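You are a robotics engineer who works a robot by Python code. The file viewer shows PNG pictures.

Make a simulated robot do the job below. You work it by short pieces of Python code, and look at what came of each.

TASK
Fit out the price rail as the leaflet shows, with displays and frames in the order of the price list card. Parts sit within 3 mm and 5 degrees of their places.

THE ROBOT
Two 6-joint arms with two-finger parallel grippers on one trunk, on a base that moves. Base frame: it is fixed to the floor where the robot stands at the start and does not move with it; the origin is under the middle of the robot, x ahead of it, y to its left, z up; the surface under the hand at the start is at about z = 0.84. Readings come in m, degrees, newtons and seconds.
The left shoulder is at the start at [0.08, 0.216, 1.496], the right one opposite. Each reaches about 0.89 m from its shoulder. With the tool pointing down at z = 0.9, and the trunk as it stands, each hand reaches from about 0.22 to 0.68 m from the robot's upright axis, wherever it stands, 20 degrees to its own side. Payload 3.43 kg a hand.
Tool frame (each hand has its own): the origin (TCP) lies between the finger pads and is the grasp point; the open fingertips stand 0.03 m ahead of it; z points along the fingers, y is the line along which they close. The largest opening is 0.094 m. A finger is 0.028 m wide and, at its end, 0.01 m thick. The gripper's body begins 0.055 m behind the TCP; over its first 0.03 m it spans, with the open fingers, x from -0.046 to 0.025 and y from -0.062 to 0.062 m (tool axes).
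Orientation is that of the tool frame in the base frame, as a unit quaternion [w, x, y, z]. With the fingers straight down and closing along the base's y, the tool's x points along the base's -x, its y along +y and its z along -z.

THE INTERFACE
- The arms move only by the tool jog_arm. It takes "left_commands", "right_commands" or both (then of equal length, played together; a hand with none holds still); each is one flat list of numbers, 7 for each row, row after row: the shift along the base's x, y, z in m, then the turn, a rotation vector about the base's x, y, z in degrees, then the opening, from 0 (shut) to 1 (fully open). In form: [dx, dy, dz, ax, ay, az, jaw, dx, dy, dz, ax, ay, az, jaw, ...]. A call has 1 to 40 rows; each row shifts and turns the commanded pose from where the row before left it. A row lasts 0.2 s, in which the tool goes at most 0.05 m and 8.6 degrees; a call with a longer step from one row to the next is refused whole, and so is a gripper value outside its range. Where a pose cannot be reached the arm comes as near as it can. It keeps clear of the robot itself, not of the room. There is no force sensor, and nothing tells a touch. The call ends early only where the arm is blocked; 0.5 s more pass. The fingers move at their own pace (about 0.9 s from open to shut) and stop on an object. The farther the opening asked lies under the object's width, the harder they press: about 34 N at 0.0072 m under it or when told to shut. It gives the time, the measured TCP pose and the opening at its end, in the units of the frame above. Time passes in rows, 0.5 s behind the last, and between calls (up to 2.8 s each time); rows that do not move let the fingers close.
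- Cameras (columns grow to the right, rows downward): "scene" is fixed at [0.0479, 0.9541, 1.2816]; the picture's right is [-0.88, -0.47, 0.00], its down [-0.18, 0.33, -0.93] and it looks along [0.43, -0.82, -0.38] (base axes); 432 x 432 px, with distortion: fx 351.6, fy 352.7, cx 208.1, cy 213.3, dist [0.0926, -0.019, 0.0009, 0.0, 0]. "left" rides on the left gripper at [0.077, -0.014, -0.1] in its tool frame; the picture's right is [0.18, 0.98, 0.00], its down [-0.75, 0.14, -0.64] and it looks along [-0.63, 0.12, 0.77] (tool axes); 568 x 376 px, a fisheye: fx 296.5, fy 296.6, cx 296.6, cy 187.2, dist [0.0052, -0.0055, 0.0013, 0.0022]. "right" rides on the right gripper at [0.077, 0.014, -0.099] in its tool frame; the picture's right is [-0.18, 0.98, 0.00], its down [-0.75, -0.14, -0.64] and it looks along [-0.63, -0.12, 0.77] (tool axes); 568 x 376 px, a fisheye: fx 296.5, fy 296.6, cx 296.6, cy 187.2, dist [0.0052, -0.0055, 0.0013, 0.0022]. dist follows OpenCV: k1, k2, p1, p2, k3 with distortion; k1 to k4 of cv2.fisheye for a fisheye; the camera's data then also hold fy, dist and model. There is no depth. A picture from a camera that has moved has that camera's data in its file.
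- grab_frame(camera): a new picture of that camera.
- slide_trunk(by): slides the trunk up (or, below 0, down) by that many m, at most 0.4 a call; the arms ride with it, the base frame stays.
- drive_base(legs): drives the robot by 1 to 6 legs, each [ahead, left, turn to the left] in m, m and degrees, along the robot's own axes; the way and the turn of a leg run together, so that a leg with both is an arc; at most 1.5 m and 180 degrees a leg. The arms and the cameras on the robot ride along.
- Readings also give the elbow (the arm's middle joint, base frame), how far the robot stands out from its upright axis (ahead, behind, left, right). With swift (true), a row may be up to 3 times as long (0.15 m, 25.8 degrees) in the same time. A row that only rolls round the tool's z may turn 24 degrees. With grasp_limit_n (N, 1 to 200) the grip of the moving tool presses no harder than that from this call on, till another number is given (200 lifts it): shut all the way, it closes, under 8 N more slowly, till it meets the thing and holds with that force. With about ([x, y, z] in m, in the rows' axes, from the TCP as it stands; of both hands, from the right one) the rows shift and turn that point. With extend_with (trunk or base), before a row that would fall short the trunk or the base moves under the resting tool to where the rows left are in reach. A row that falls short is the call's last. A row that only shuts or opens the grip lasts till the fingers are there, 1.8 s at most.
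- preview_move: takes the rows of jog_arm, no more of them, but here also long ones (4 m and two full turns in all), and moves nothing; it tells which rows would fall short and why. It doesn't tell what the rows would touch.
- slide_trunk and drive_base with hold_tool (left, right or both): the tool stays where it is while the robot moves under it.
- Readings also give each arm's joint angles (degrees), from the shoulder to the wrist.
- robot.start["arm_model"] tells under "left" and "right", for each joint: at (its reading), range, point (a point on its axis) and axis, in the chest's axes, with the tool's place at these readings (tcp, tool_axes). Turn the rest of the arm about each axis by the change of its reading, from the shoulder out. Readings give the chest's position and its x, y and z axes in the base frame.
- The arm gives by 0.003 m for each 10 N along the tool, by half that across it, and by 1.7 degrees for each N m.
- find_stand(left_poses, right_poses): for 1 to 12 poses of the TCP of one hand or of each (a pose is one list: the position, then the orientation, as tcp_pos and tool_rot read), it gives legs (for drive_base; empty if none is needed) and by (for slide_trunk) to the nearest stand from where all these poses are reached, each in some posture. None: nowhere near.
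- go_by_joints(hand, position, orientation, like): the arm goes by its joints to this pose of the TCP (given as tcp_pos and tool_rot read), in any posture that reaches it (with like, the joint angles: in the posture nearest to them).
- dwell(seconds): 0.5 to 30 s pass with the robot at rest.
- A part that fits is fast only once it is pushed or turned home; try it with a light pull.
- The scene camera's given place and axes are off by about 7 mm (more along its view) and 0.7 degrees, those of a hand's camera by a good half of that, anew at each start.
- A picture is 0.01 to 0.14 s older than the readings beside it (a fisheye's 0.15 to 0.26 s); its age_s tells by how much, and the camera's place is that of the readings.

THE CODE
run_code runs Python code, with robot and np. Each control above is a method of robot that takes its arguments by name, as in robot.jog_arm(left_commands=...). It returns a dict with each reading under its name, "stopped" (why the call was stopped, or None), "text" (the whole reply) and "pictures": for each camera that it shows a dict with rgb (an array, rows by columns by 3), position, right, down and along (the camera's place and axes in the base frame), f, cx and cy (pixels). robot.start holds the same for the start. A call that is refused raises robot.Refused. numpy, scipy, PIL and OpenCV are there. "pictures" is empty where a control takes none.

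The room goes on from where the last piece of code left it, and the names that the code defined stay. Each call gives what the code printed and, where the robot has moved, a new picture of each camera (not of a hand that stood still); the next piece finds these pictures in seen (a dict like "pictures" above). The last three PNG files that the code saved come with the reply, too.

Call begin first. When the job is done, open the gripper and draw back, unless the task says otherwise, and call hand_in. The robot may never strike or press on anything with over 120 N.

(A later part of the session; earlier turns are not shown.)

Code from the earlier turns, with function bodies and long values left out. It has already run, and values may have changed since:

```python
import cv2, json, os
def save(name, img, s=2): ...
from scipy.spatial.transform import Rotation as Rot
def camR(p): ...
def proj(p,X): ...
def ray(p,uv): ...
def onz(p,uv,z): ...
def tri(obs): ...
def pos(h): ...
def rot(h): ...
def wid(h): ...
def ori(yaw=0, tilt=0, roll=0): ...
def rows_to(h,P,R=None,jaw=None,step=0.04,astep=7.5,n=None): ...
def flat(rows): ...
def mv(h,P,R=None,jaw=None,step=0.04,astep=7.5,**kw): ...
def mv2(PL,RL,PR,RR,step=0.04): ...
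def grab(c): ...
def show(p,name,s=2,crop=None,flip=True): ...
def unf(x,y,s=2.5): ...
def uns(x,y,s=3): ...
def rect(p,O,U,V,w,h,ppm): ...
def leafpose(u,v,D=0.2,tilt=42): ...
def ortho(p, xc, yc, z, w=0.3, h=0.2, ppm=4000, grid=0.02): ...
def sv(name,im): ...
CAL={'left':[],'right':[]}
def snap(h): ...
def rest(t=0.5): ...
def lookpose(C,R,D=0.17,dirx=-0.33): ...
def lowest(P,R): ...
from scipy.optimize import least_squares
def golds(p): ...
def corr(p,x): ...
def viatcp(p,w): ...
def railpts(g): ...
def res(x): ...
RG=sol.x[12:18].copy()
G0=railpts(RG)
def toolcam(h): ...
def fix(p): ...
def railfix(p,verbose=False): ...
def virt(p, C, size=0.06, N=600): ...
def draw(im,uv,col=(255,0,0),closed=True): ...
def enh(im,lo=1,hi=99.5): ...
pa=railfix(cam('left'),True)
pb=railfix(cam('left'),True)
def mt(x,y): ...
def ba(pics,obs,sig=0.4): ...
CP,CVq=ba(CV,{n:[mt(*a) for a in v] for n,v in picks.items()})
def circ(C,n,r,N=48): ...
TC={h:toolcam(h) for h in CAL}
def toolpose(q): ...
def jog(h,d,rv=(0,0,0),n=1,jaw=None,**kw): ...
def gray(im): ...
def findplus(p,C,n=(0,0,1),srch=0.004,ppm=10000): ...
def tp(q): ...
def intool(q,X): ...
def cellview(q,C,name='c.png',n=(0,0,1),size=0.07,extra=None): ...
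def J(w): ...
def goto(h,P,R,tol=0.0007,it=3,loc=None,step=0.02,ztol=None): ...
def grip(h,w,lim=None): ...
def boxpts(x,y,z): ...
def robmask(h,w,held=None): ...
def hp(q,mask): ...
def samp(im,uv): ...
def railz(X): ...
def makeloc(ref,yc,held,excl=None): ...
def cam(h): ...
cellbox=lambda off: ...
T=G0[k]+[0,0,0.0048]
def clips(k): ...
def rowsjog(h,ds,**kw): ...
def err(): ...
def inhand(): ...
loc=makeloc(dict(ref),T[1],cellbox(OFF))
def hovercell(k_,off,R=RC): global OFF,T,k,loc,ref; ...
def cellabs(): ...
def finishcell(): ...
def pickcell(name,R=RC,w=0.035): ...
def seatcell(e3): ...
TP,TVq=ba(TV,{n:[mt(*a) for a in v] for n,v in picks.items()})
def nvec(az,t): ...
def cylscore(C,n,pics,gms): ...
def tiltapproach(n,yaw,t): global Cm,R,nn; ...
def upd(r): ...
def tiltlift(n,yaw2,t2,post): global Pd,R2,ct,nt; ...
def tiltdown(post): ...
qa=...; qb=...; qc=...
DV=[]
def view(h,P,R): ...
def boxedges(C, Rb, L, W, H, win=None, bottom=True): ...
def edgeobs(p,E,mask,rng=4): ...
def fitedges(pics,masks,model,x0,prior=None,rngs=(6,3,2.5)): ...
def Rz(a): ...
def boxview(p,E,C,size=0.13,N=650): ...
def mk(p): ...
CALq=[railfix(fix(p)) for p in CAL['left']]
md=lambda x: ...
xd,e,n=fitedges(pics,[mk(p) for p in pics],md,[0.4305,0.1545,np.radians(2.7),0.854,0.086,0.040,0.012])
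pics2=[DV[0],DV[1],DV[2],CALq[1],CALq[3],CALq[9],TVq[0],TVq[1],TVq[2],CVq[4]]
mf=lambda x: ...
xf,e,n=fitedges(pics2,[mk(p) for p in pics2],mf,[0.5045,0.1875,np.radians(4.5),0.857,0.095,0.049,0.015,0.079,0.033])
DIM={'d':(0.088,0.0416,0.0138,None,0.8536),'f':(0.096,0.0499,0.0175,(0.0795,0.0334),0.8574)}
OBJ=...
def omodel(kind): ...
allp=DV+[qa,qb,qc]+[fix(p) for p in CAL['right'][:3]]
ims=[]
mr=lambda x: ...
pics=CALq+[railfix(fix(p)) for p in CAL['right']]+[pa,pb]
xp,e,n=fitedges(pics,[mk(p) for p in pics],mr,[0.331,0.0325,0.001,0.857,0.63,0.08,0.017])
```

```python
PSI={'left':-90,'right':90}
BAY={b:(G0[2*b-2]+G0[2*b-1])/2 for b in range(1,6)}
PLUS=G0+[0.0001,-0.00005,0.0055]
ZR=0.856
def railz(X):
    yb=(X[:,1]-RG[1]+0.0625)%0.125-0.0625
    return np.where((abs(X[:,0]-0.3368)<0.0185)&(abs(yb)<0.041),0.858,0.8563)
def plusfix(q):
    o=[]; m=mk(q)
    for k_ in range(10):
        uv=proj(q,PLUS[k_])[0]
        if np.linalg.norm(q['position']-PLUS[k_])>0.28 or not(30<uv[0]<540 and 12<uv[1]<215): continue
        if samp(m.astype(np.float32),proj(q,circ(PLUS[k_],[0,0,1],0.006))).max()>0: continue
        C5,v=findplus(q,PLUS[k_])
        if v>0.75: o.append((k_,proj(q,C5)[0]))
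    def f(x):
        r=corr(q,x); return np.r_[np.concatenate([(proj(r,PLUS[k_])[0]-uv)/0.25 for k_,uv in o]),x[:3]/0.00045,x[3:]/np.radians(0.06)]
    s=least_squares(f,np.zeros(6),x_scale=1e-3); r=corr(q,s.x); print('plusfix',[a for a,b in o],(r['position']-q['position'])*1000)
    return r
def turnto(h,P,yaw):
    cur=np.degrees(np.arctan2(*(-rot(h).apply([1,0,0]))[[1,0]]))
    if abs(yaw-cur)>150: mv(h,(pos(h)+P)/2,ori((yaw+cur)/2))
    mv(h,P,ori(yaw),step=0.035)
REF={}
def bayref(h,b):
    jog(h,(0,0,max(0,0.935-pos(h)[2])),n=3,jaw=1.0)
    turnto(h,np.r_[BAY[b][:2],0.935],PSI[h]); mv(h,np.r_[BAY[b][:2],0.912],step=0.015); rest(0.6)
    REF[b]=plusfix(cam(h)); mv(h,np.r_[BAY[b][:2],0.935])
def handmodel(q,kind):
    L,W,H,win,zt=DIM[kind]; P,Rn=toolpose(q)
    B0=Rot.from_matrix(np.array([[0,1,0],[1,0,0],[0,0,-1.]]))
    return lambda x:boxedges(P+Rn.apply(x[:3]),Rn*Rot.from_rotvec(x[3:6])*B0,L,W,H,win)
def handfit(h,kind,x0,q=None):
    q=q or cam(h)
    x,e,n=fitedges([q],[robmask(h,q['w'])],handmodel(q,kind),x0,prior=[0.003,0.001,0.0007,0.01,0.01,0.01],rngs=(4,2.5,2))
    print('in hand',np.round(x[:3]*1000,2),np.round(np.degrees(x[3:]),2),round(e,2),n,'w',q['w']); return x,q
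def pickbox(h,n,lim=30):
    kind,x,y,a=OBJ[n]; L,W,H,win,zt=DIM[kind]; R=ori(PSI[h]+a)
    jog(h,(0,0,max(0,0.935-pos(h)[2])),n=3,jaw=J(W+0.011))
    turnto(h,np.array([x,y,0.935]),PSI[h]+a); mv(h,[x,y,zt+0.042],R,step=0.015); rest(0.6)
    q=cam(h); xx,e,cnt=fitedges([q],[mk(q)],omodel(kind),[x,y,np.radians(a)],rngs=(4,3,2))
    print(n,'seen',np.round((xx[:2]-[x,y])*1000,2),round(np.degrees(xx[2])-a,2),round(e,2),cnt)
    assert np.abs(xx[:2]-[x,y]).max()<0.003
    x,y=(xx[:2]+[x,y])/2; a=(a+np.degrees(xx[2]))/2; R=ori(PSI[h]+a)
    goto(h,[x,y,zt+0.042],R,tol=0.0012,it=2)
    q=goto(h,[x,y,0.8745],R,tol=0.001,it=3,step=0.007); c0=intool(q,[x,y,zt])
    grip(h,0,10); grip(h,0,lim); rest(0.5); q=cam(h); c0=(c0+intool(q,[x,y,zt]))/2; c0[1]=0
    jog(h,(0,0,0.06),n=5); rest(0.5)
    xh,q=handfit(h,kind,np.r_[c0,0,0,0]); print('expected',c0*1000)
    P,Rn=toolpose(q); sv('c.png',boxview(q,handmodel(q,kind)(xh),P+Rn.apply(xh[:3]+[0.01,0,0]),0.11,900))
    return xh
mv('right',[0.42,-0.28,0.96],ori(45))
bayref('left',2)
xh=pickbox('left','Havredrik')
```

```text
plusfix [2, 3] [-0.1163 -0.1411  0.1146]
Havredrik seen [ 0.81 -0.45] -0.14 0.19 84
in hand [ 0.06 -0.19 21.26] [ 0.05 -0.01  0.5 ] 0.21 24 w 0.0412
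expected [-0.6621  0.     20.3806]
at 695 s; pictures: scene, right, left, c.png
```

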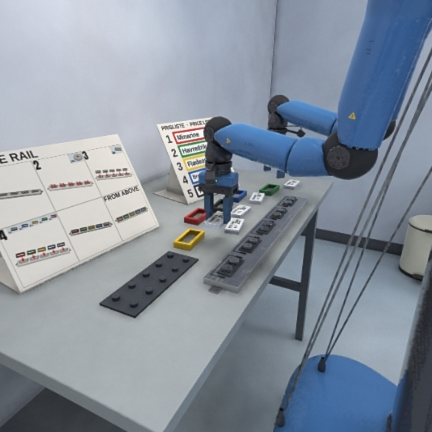

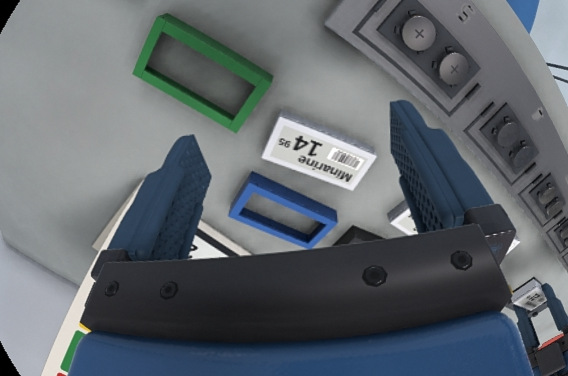

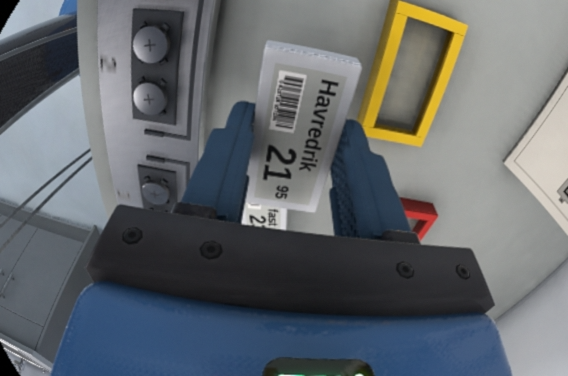

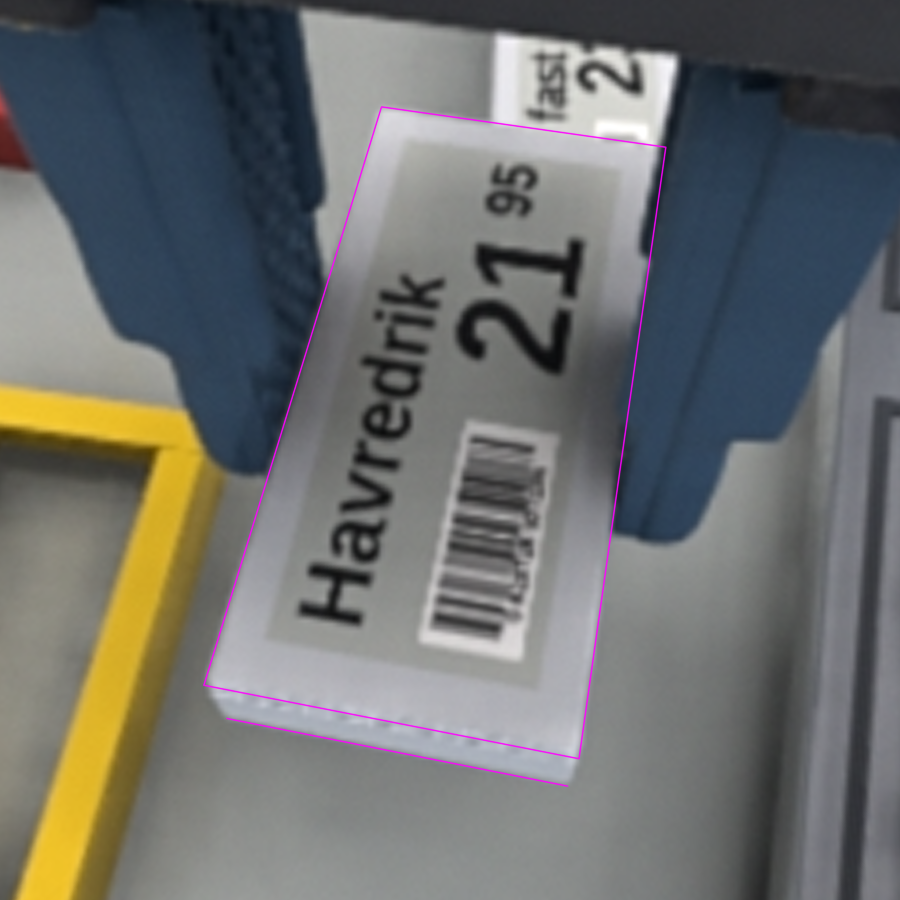

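```python
def tightmask(h,w):
    tc=TC[h]; m=np.zeros((376,568),np.uint8)
    for s in (1,-1):
        for b in (boxpts((-.014,.014),(s*w/2,s*(w/2+0.010)),(0,0.03)),boxpts((-.016,.016),(s*w/2,s*(w/2+0.02)),(-0.06,0.012))):
            cv2.fillConvexPoly(m,cv2.convexHull(np.round(proj(tc,b)).astype(np.int32)),1)
    if h=='left': cv2.fillPoly(m,[np.array([[110,202],[290,230],[480,247],[510,376],[40,376]])],1)
    else: cv2.fillPoly(m,[np.array([[90,260],[290,248],[485,222],[545,376],[60,376]])],1)
    return cv2.dilate(m,np.ones((3,3),np.uint8))
def handfit(h,kind,x0,q=None,pr=True):
    q=q or cam(h)
    x,e,n=fitedges([q],[tightmask(h,q['w'])],handmodel(q,kind),x0,prior=[0.003,0.001,0.001,0.01,0.02,0.005],rngs=(3,2,2))
    if pr: print('in hand',np.round(x[:3]*1000,2),np.round(np.degrees(x[3:]),2),round(e,2),n,'w',q['w'])
    return x,q
xh,q=handfit('left','d',np.r_[-0.0003,0,0.0208,0,0,0])
ZSEAT={'d':ZR+0.0138,'f':ZR+0.0175}
def perr(q=None):
    q=q or loc(cam(H)); P,Rn=toolpose(q)
    rv=(Rn*Rot.from_rotvec(XH[3:6])*RT.inv()).as_rotvec(degrees=True)
    return np.r_[(P+Rn.apply(XH[:3])-T)*1000,rv]
def shift(d,rv=(0,0,0),n=1):
    r=jog(H,np.asarray(d)/1000,rv,n=n); rest(0.5); return r
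def hoverbox(h,b,kind,xh,zstop):
    global H,XH,T,RT,loc,KIND,BB
    H=h; XH=xh; KIND=kind; BB=b; L,W,Hh,win,zt=DIM[kind]; T=np.r_[BAY[b][:2],ZSEAT[kind]]; RT=ori(PSI[h]+0.06)
    Rt=RT*Rot.from_rotvec(xh[3:6]).inv(); P=T-Rt.apply(xh[:3])
    held=boxpts((xh[0]-L/2-.001,xh[0]+L/2+.001),(-W/2-.001,W/2+.001),(xh[2],xh[2]+Hh+.001))
    def ex(X):
        e=np.min([np.hypot(*(X[:,:2]-G0[j,:2]).T) for j in range(10)],0)<0.019
        for j in PLACED: e|=(abs(X[:,0]-BAY[j][0])<0.030)&(abs(X[:,1]-BAY[j][1])<0.062)
        return e
    loc=makeloc(REF[b],T[1],None,ex,held)
    mv(h,P+[0,0,0.05],Rt,step=0.03); rest(0.5)
    goto(h,P+[0,0,zstop/1000+0.012],Rt,tol=0.0012,ztol=0.002,it=2,step=0.012)
    e0=perr(); shift([-e0[0]*.8,-e0[1]*.8,zstop+5-e0[2]],-e0[3:],2); e1=perr()
    shift([-e1[0]/2,-e1[1]/2,zstop+2-e1[2]],-e1[3:]/2); e2=perr()
    m=(e1/2+e2)/2
    shift([-m[0],-m[1],zstop-e2[2]],-m[3:]); q=loc(cam(h)); e3=perr(q)
    for e in (e0,e1,e2,e3): print('err',np.round(e,2))
    print('ncc',q['ncc'],q['shift']*1000)
    return e3
def makeloc(ref,yc,held_ref,excl=None,held=None):
    h=ref['h']; mr=robmask(h,ref['w'],held_ref); A=hp(ref,mr)
    xs,ys=np.meshgrid(np.arange(0.286,0.377,0.0005),np.arange(yc-0.12,yc+0.12,0.0005))
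    X=np.c_[xs.ravel(),ys.ravel(),np.zeros(xs.size)]; X[:,2]=railz(X)
    X=X[(X[:,1]<0.355)&(X[:,1]>-0.29)]
    if excl is not None: X=X[~excl(X)]
    uv=proj(ref,X); ok=(samp(mr.astype(np.float32),uv)==0); X=X[ok]; a=samp(A,uv[ok])
    def loc(q):
        m=robmask(h,q['w'],held); B=hp(q,m); m2=cv2.dilate(m,np.ones((5,5),np.uint8))
        ok=samp(m2.astype(np.float32),proj(q,X))==0; Xo=X[ok]; ao=a[ok]
        def f(x): return np.r_[(samp(B,proj(q,Xo-x))-ao)/0.2,x/0.0005]
        s=least_squares(f,np.zeros(3),x_scale=1e-3,jac=lambda x:np.stack([(f(x+e)-f(x-e))/2e-4 for e in np.eye(3)*1e-4],1))
        o=dict(q); o['position']=q['position']+s.x
        o['ncc']=np.corrcoef(samp(B,proj(o,Xo)),ao)[0,1]; o['shift']=s.x
        return o
    return loc
def ribs(b):
    c=BAY[b]; return np.array([[c[0]+x,c[1]+y,ZR+0.001] for x,y in [(-0.008,0.0485),(0.0252,0.0485),(0.0252,-0.0485),(-0.008,-0.0485)]])
def placeview():
    q=loc(cam(H)); P,Rn=toolpose(q); im,to,_=virt(q,P+Rn.apply(XH[:3]+[0.012,0,0.01]),0.13,900)
    for a,b,n in handmodel(q,KIND)(XH):
        if n is None or n@(q['position']-a)>0: draw(im,to(np.array([a,b])),(255,0,255),False)
    for j in range(1,6): draw(im,to(ribs(j)),(0,255,255),False)
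    sv('c.png',im)
PLACED=[]
e3=hoverbox('left',2,'d',xh,5.0); placeview()
```

```text
in hand [-0.   -0.15 21.4 ] [ 0.22 -0.19  0.42] 0.28 40 w 0.0412
err [-0.78 -0.26 17.09 -0.19  0.2  -0.35]
err [ 0.36  0.96 10.48  0.23  0.44  0.1 ]
err [ 0.3   0.94  7.16  0.02 -0.32  0.12]
err [ 0.16 -0.34  4.53  0.07 -0.22  0.13]
ncc 0.89803636520499 [-0.6702 -1.2727  0.0617]
at 703 s; pictures: scene, left, c.png
```

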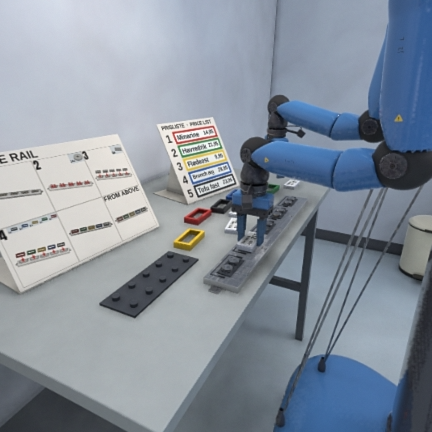

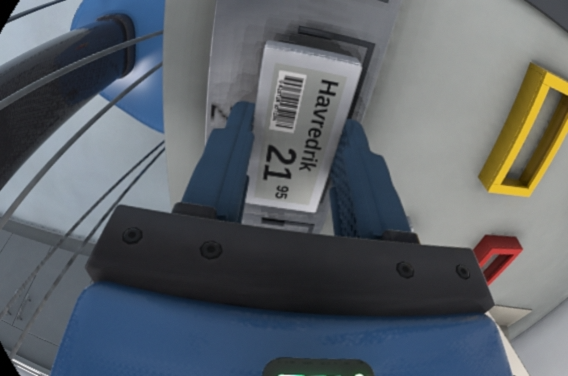

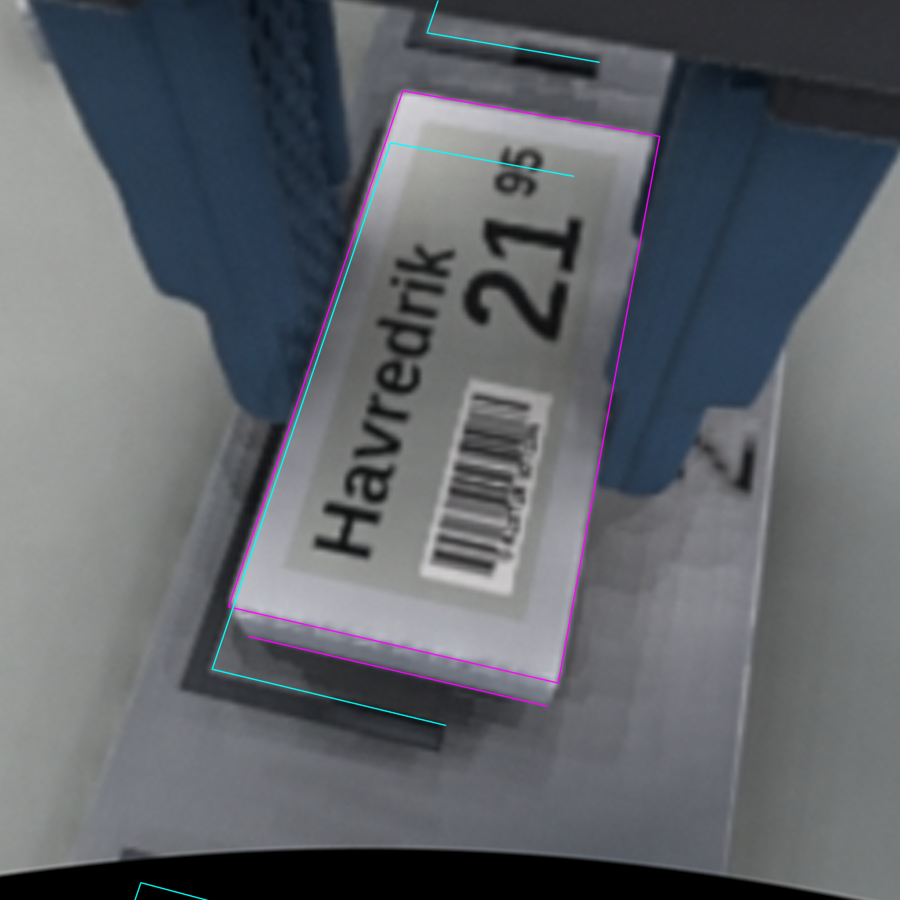

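```python
def objerr():
    q=loc(cam(H)); x,_=handfit(H,KIND,XH,q,False); P,Rn=toolpose(q)
    rv=(Rn*Rot.from_rotvec(x[3:6])*RT.inv()).as_rotvec(degrees=True)
    return np.round(perr(q),2),np.round(np.r_[(P+Rn.apply(x[:3])-T)*1000,rv],2)
shift([0,0.1,-4.5],n=4); print(*objerr())
for i in range(4): shift([0,0,-1.5]); print(*objerr())
placeview()
```

```text
[-0.31  0.06  0.06 -0.17  0.38  0.08] [-0.1  -0.04  0.25  0.2   0.3   0.29]
[-0.3   0.05  0.06 -0.15  0.36  0.08] [-0.09 -0.05  0.24  0.21  0.29  0.3 ]
[-0.3   0.05  0.06 -0.08  0.3   0.08] [-0.1  -0.05  0.22  0.23  0.23  0.29]
[-0.28  0.05  0.08 -0.09  0.3   0.08] [-0.09 -0.08  0.22  0.21  0.23  0.3 ]
[-0.29  0.03  0.03 -0.08  0.3   0.08] [-0.09 -0.09  0.19  0.22  0.23  0.31]
at 708 s; pictures: scene, left, c.png
```

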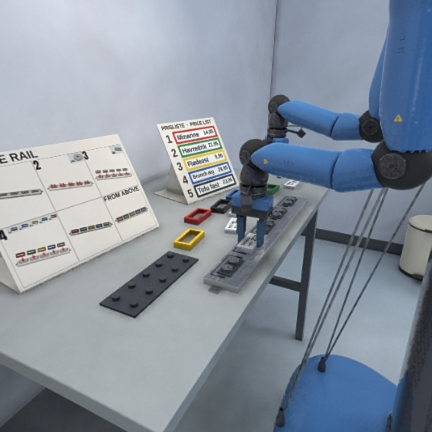

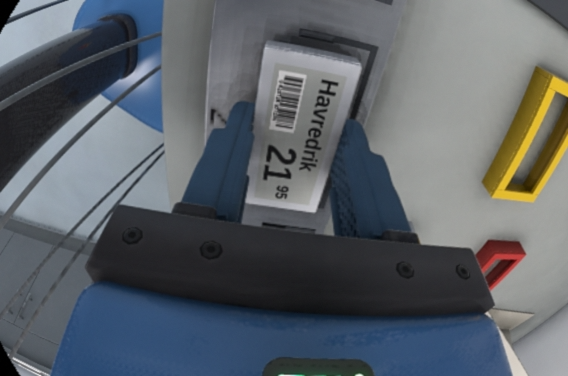

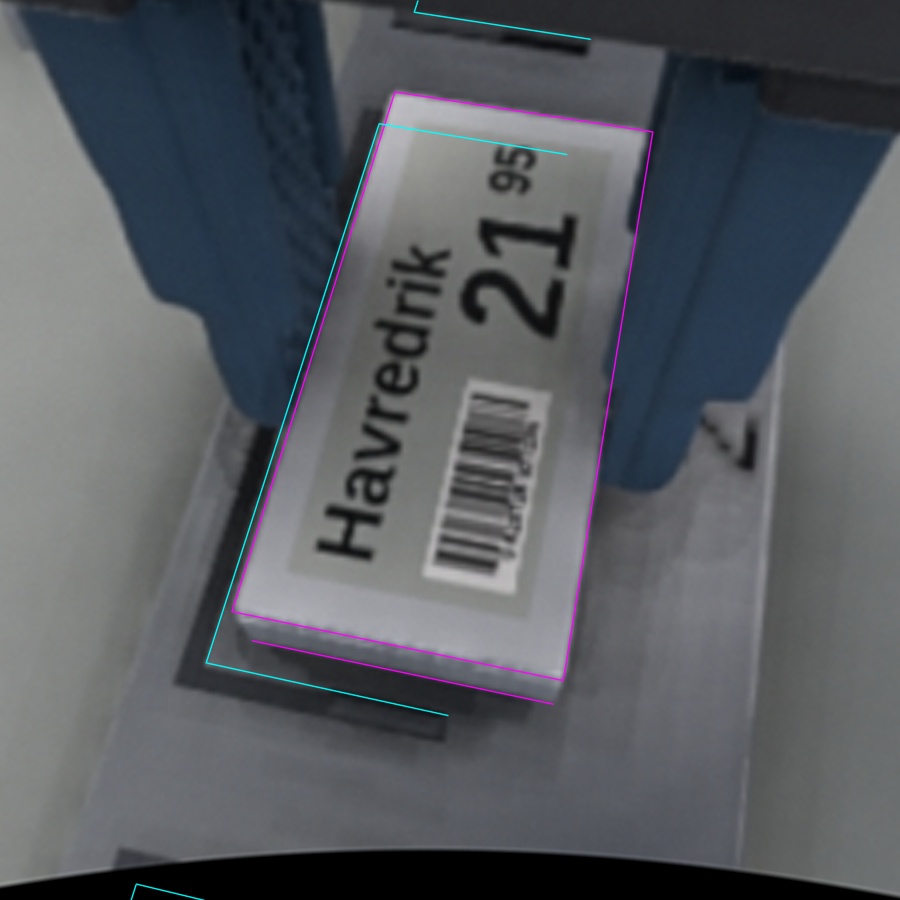

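```python
shift([0,0,4.8],n=3); grip(H,0,1); rest(0.5); print(*objerr())
for i in range(5): shift([0,0,1.0]); print(*objerr())
```

```text
[-0.27 -0.09 -1.05  0.01  0.26 -0.19] [-0.09 -0.07  0.32  0.22  0.21  0.19]
[-0.31 -0.09 -1.11 -0.02  0.16 -0.19] [-0.13 -0.07  0.29  0.22  0.11  0.19]
[-0.31 -0.09 -1.11 -0.03  0.14 -0.19] [-0.13 -0.06  0.31  0.24  0.09  0.21]
[-0.29 -0.1  -1.02  0.01  0.15 -0.18] [-0.1  -0.05  0.35  0.25  0.11  0.24]
[-0.29 -0.21 -0.73  0.13  0.08 -0.16] [-0.07 -0.01  0.42  0.31  0.03  0.3 ]
[-0.29 -0.62  0.85 -0.02  0.03 -0.15] [-0.14  0.08  0.66  0.36  0.02  0.27]
at 715 s; pictures: scene
```

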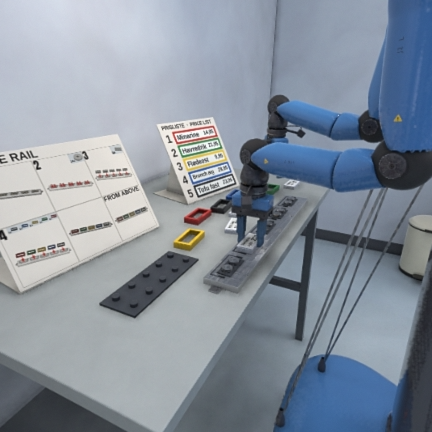

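```python
def release():
    L,W,Hh,win,zt=DIM[KIND]
    grip(H,W+0.010); jog(H,(0,0,0.036),n=4,); grip(H,0.094); rest(0.5)
    if BB not in PLACED: PLACED.append(BB)
    l2=makeloc(REF[BB],T[1],None,lambda X:np.any([(abs(X[:,0]-BAY[j][0])<0.030)&(abs(X[:,1]-BAY[j][1])<0.0625) for j in PLACED],0)|(np.min([np.hypot(*(X[:,:2]-G0[j,:2]).T) for j in range(10)],0)<0.019))
    q=cam(H)
    m=lambda x:boxedges(x[:3],Rz(x[3]),L,W,Hh,win)
    x,e,n=fitedges([q],[tightmask(H,q['w'])],m,np.r_[T,0],prior=[.003,.003,.003,.05],rngs=(3,2,2))
    print('placed',np.round((x[:3]-T)*1000,2),round(np.degrees(x[3]),2),round(e,2),n)
    sv('d.png',boxview(q,m(x),T,0.15,700))
    jog(H,(0,0,0.03),n=2)
shift([0,0,-3.5],n=2); release()
mv('left',[0.40,0.38,0.96],ori(-60))
bayref('right',3)
xh=pickbox('right','Flodeost')
e3=hoverbox('right',3,'d',xh,5.0); placeview()
```

```text
placed [0.21 0.73 1.02] 0.26 0.16 84
plusfix [4, 5] [ 0.1837 -0.21   -0.1458]
Flodeost seen [-0.1  -0.91] -0.05 0.16 64
in hand [-0.2   0.34 22.2 ] [ 0.03 -0.4  -0.01] 0.12 46 w 0.0411
expected [-0.5247  0.     21.0304]
err [-0.96 -0.45 19.1   0.05  0.06 -0.22]
err [ 0.57  0.41  9.57  0.07  0.06 -0.2 ]
err [ 0.26 -0.87  6.15  0.07  0.07 -0.22]
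err [ 0.31 -0.71  6.06 -0.36 -0.12  0.34]
ncc 0.9083272232440454 [ 0.1608 -0.5253 -0.6354]
at 752 s; pictures: scene, right, left, d.png, c.png
```

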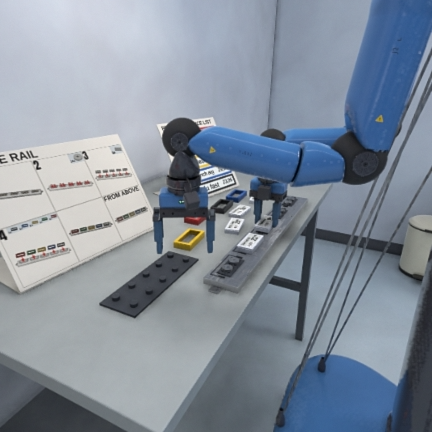

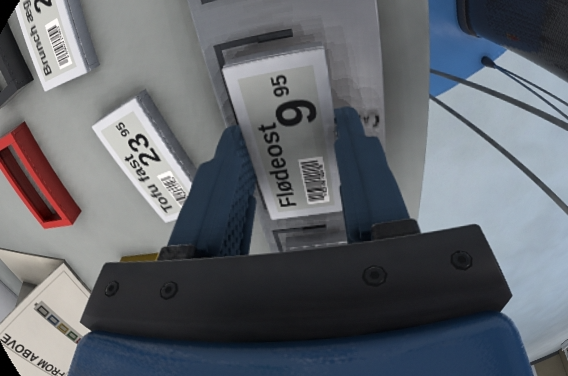

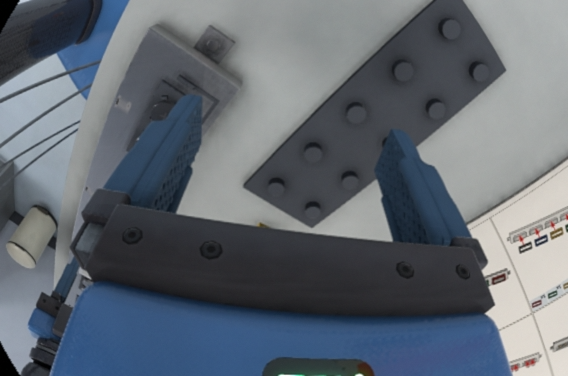

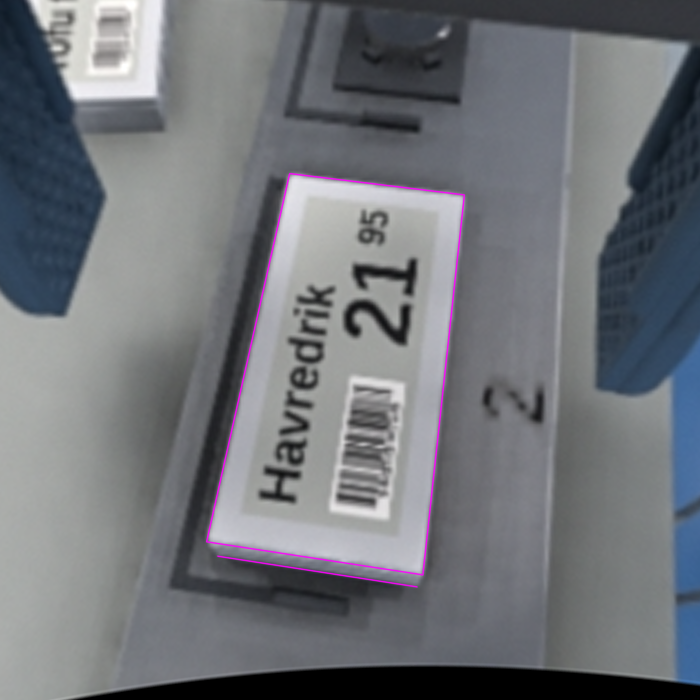

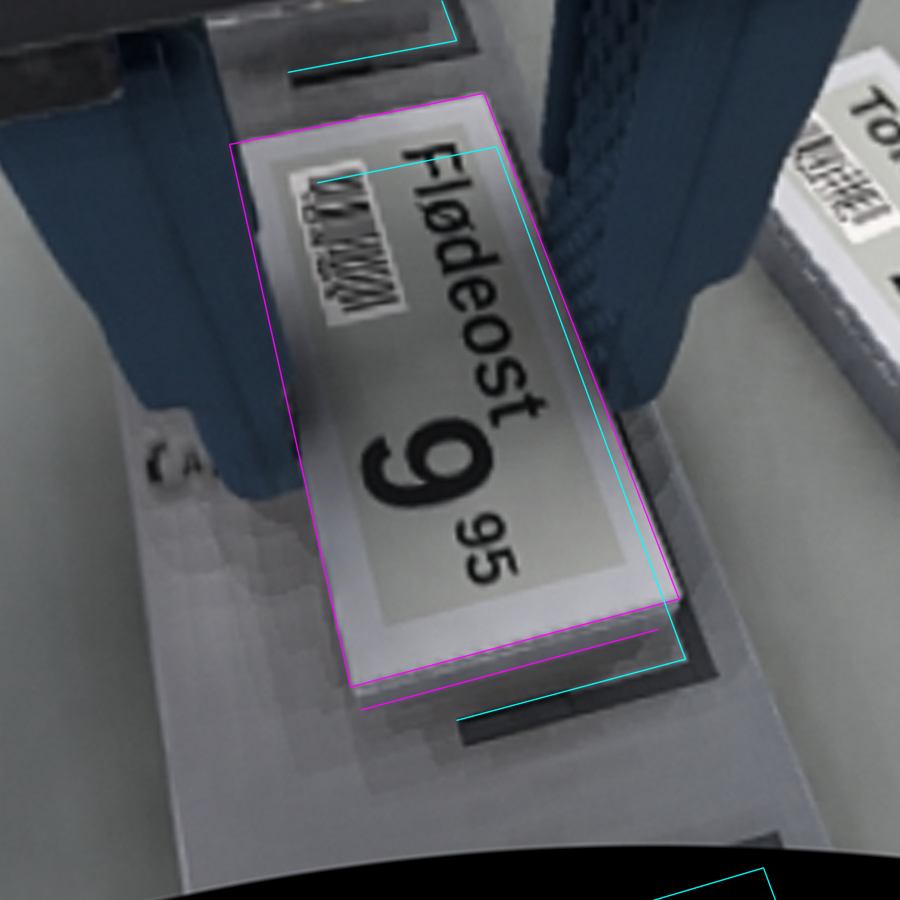

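```python
def seatbox(e3,zs,push=5.5):
    shift([-e3[0]/3,-e3[1]/3,0]); 
    zc=(zs*2+e3[2])/3
    shift([0,0,-zc-0.3],n=max(4,int(zc/1.2))); a,b=objerr(); print('seat',a,b)
    if b[2]>1.4: print('HIGH'); placeview(); return False
    shift([0,0,-push],n=5); a,b=objerr(); print('push',a,b)
    if abs(b[2])>1.2 or np.abs(b[:2]).max()>0.9: print('OFF'); placeview(); return False
    shift([0,0,push-0.5],n=3); grip(H,0,1); rest(0.5); a0,b0=objerr()
    shift([0,0,3.0],n=3); a1,b1=objerr(); print('pull',a0[:3],a1[:3],b0[:3],b1[:3])
    if b1[2]-b0[2]>0.8: print('NOT FAST'); placeview(); return False
    shift([0,0,-2.5],n=2); release(); return True
print(seatbox(e3,5.0))
```

```text
seat [-0.21  0.31 -0.19 -0.26 -0.14  0.24] [-0.01 -0.07  0.77 -0.94 -0.19  0.28]
push [-0.06  0.51 -0.87  0.07 -0.2   0.22] [ 0.14  0.12  0.09 -0.52 -0.27  0.24]
pull [-0.13  0.27 -0.61] [-0.06 -0.45  0.83] [0.03 0.06 0.26] [ 0.07 -0.12  0.62]
placed [ 0.02 -0.52  0.39] 0.48 0.2 84
True
at 767 s; pictures: scene, right, d.png
```

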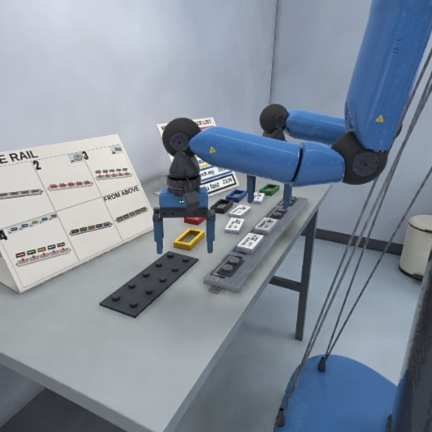

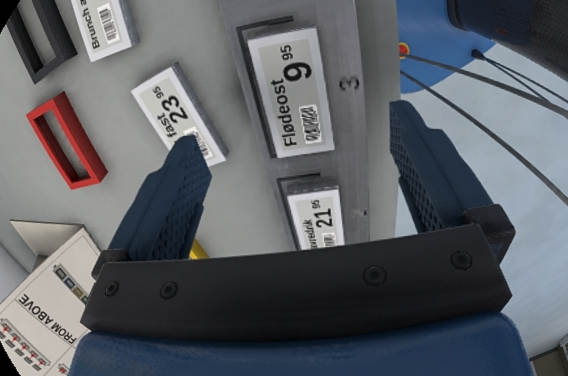

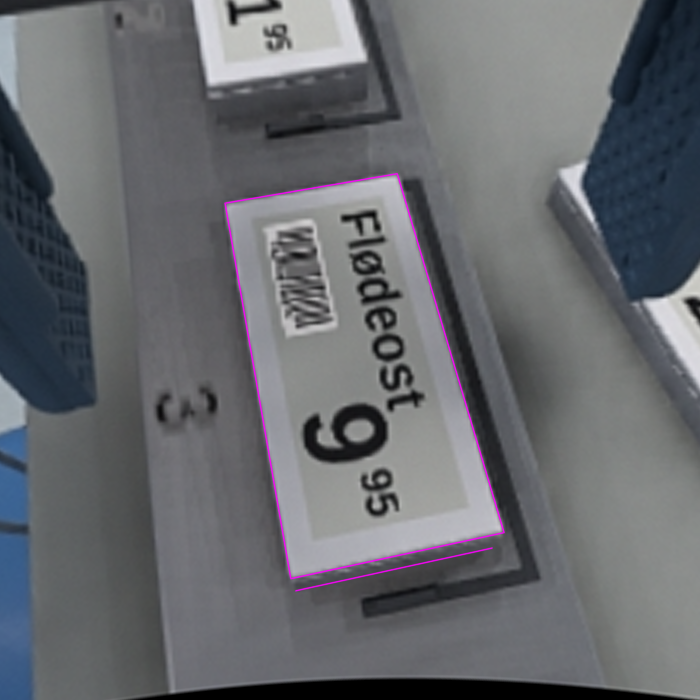

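```python
bayref('right',4); xh=pickbox('right','Brunch'); e3=hoverbox('right',4,'d',xh,5.0); print(seatbox(e3,5.0))
```

```text
plusfix [6, 7] [-0.0434  0.291   0.1019]
Brunch seen [-0.95 -0.11] -0.04 0.15 84
in hand [-0.41  0.36 20.67] [-0.05  0.14 -0.14] 0.22 45 w 0.0411
expected [-0.5221  0.     20.4929]
err [-0.27 -1.2  17.51  0.06 -0.07  0.14]
err [ 1.   -0.46 10.22  0.09 -0.08 -0.44]
err [-0.22 -0.03  6.95 -0.1   0.22 -0.09]
err [-0.15 -0.02  5.5  -0.14  0.24 -0.06]
ncc 0.9245020137219355 [-0.0823 -0.3649  0.6551]
seat [-0.62 -0.6   0.85 -0.01  0.11  0.03] [-0.5  -0.61  0.99 -0.17  0.03 -0.09]
push [-0.29 -0.13  0.22 -0.13  0.05  0.06] [-0.15 -0.29  0.76 -0.66 -0.04 -0.01]
pull [-0.25 -0.25  0.18] [-0.12 -0.65  0.91] [-0.1  -0.39  0.93] [-0.03 -0.33  0.96]
placed [-0.24  0.37  0.91] 0.07 0.19 84
True
at 809 s; pictures: scene, right, c.png, d.png
```

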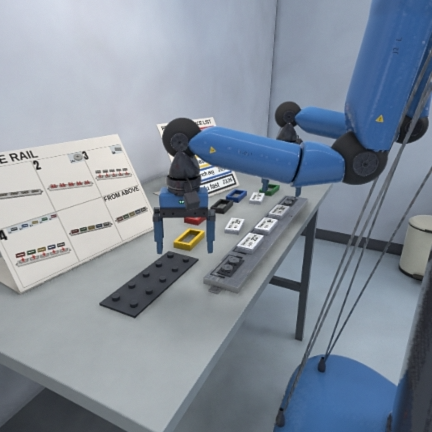

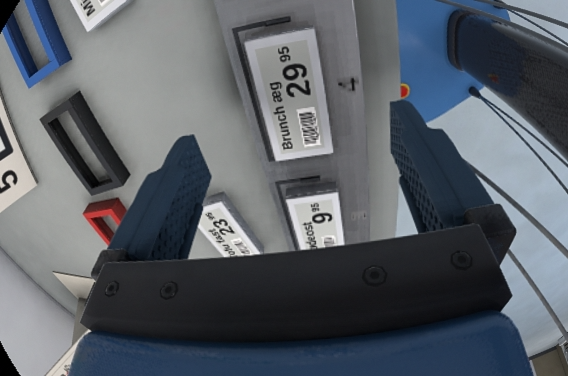

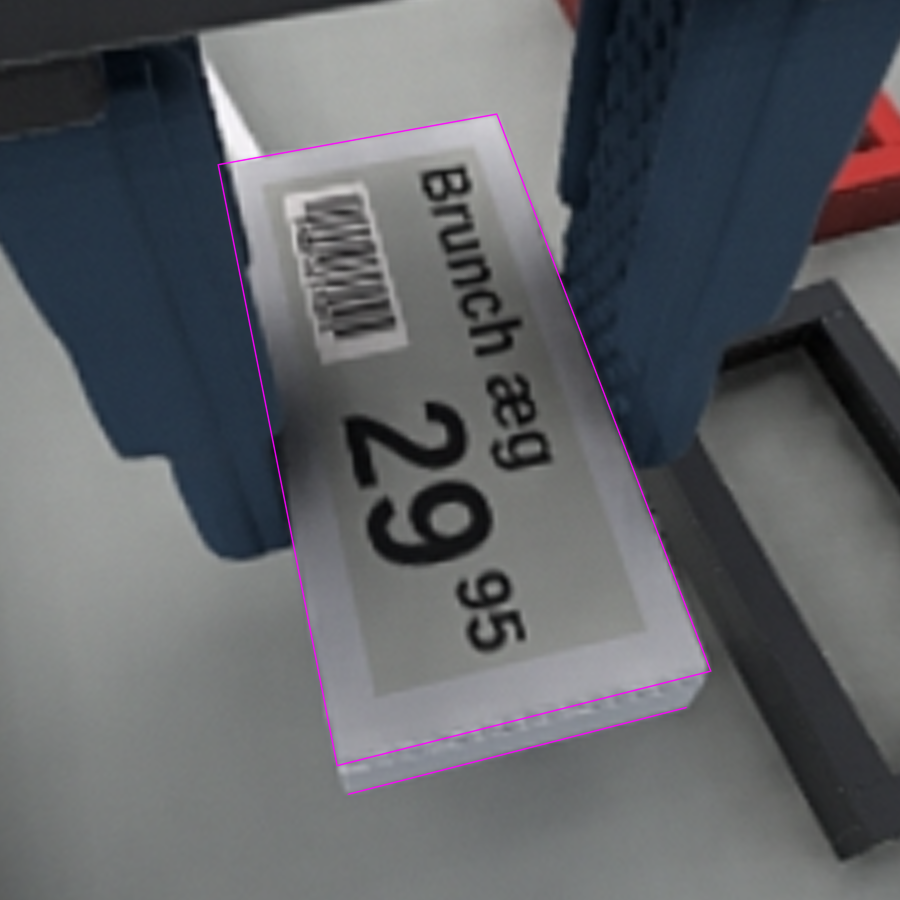

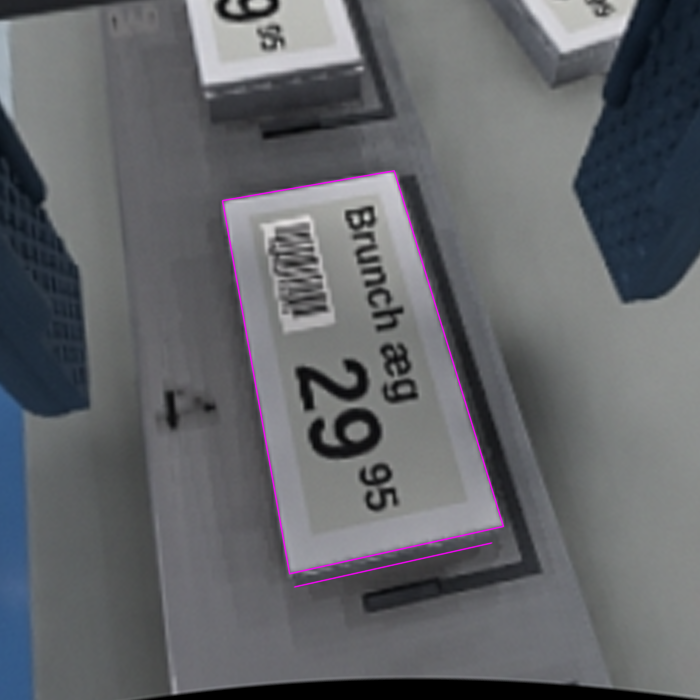

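```python
bayref('right',5); xh=pickbox('right','Tofu'); e3=hoverbox('right',5,'d',xh,5.0); print(seatbox(e3,5.0))
```

```text
plusfix [8, 9] [ 0.4246 -0.0848  0.0003]
Tofu seen [ 2.03 -0.34] -3.88 0.18 8
in hand [-0.7   0.1  21.29] [0.   0.01 0.  ] 0.65 3 w 0.0
expected [-0.6452  0.     21.291 ]
err [ 0.43  1.27 17.38  0.2  -0.04  0.31]
err [ 0.59 -0.89 10.32 -0.11  0.37 -0.2 ]
err [-0.53 -0.64  6.34  0.16 -0.06 -0.21]
err [ 0.56 -0.11  6.14  0.13 -0.15 -0.22]
ncc 0.9623835396607867 [ 0.2284 -0.5162  0.5235]
seat [-0.11 -0.55  4.39 -0.07 -0.04  0.1 ] [-0.45 -1.09  4.3   0.04 -0.03  0.08]
HIGH
False
at 842 s; pictures: scene, right, c.png
```

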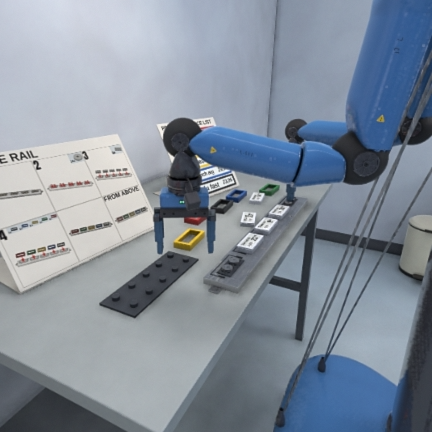

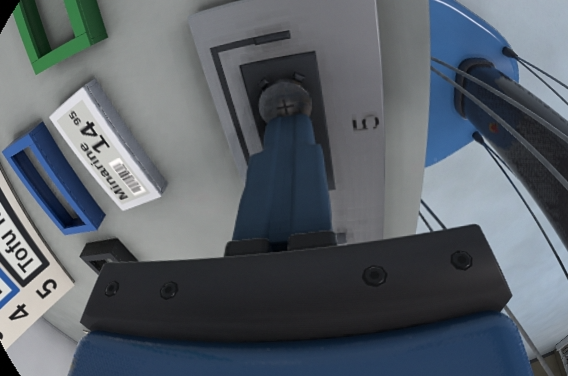

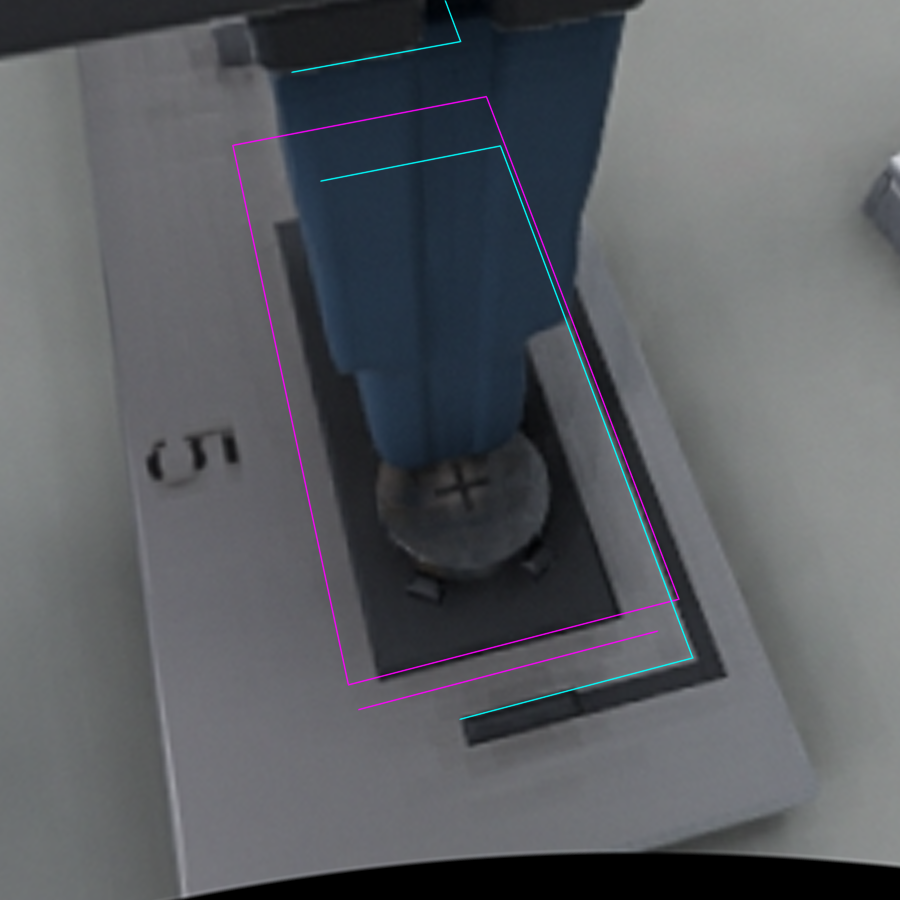

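```python
jog('right',(0,0,0.06),n=4); grip('right',0.094)
mv('right',[0.40,-0.1,0.99],ori(10)); rest(0.6)
q=cam('right'); show(q,'r.png',2.5)
s=grab('scene'); show(s,'s.png',5,crop=(150,150,330,310))
```

```text
at 847 s; pictures: scene, right, r.png, s.png
```

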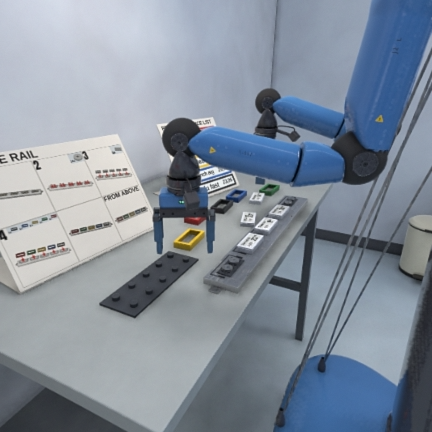

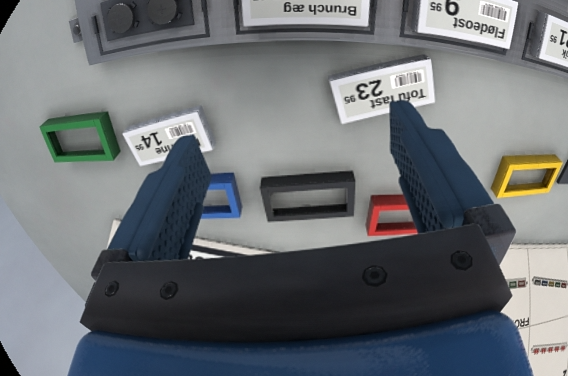

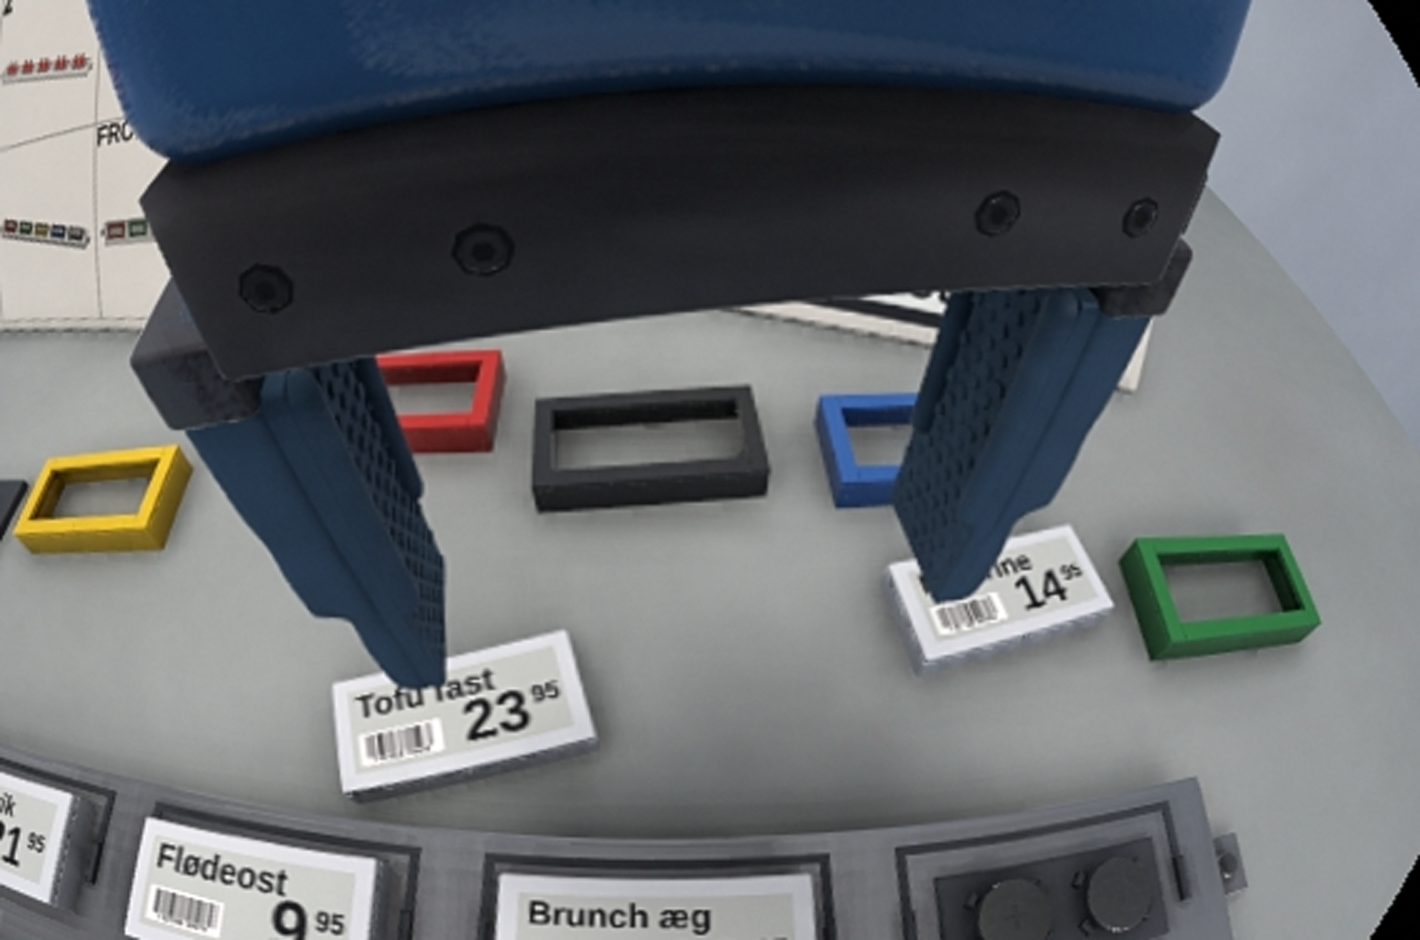

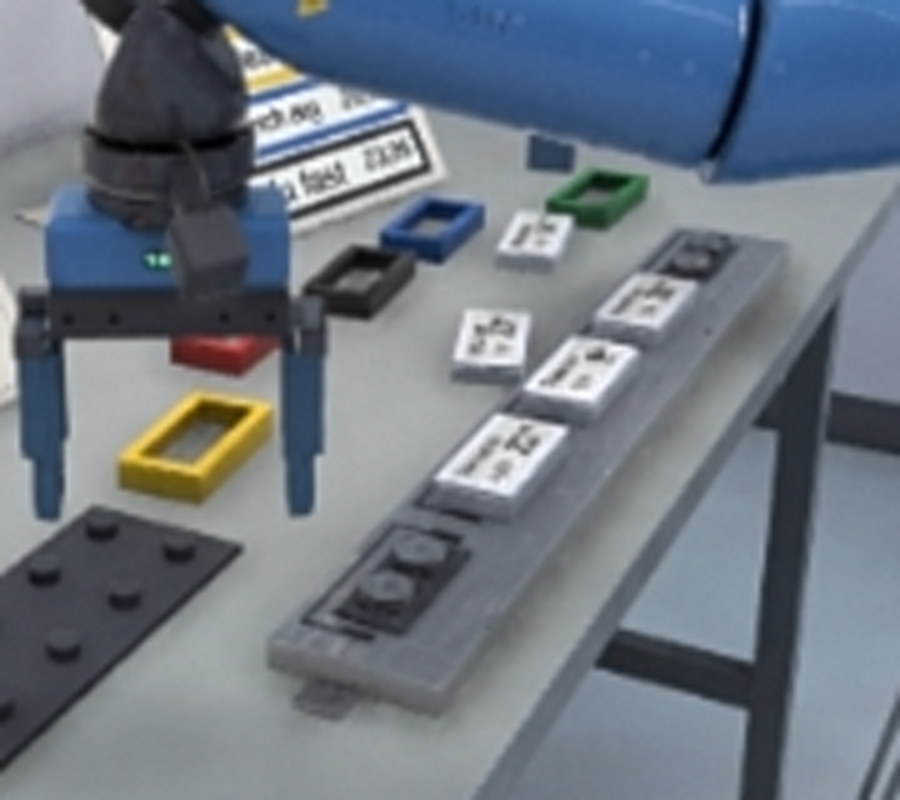

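```python
q1=q
mv('right',[0.47,-0.04,0.96],ori(0,-5)); rest(0.6); q2=cam('right')
mv('right',[0.37,-0.20,0.95],ori(0)); rest(0.6); q3=cam('right')
for kk in (8,9):
    C5,v=findplus(q3,PLUS[kk]); print(kk,np.round((C5-PLUS[kk])*1000,2),round(v,2))
cs=onz(q1,[unf(333,684),unf(566,630),unf(597,738),unf(343,793)],0.8536); c=cs.mean(0); d=cs[0]-cs[1]+cs[3]-cs[2]; a=np.degrees(np.arctan2(-d[0],d[1])); print(c,a)
OBJ['Tofu']=('d',c[0],c[1],a)
for n in ('Tofu','Minarine','red','black','blue','green','yellow'):
    kind,x,y,a=OBJ[n]; pp=[q1,q2,q3]
    xx,e,cnt=fitedges(pp,[mk(p) for p in pp],omodel(kind),[x,y,np.radians(a)])
    print(n,np.round((xx[:2]-[x,y])*1000,2),round(np.degrees(xx[2])-a,2),round(e,2),cnt)
    if n=='Tofu': OBJ[n]=(kind,xx[0],xx[1],np.degrees(xx[2])); sv('c.png',boxview(q2,omodel(kind)(xx),np.r_[xx[:2],0.85],0.2,800))
print(OBJ['Tofu'])
sv('o.png',enh(ortho(q3,0.337,-0.16,0.862,0.3,0.085,4500,0)))
```

```text
8 [ 0.  -0.3  0. ] 0.89
9 [ 0.  -0.3  0. ] 0.89
[ 0.4147 -0.0249  0.8536] 16.947635468801767
Tofu [0.03 0.39] 0.23 0.21 235
Minarine [-0.08  0.12] -0.06 0.23 271
red [0.93 0.03] -0.4 0.22 82
black [0.25 0.27] -0.59 0.28 324
blue [0.36 0.28] -0.6 0.1 84
green [ 0.39 -0.03] 0.21 0.21 314
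yellow [0.95 0.96] -0.27 0.15 279
('d', np.float64(0.41474674240946263), np.float64(-0.024513118049168798), np.float64(17.182286833363825))
at 851 s; pictures: scene, right, c.png, o.png
```

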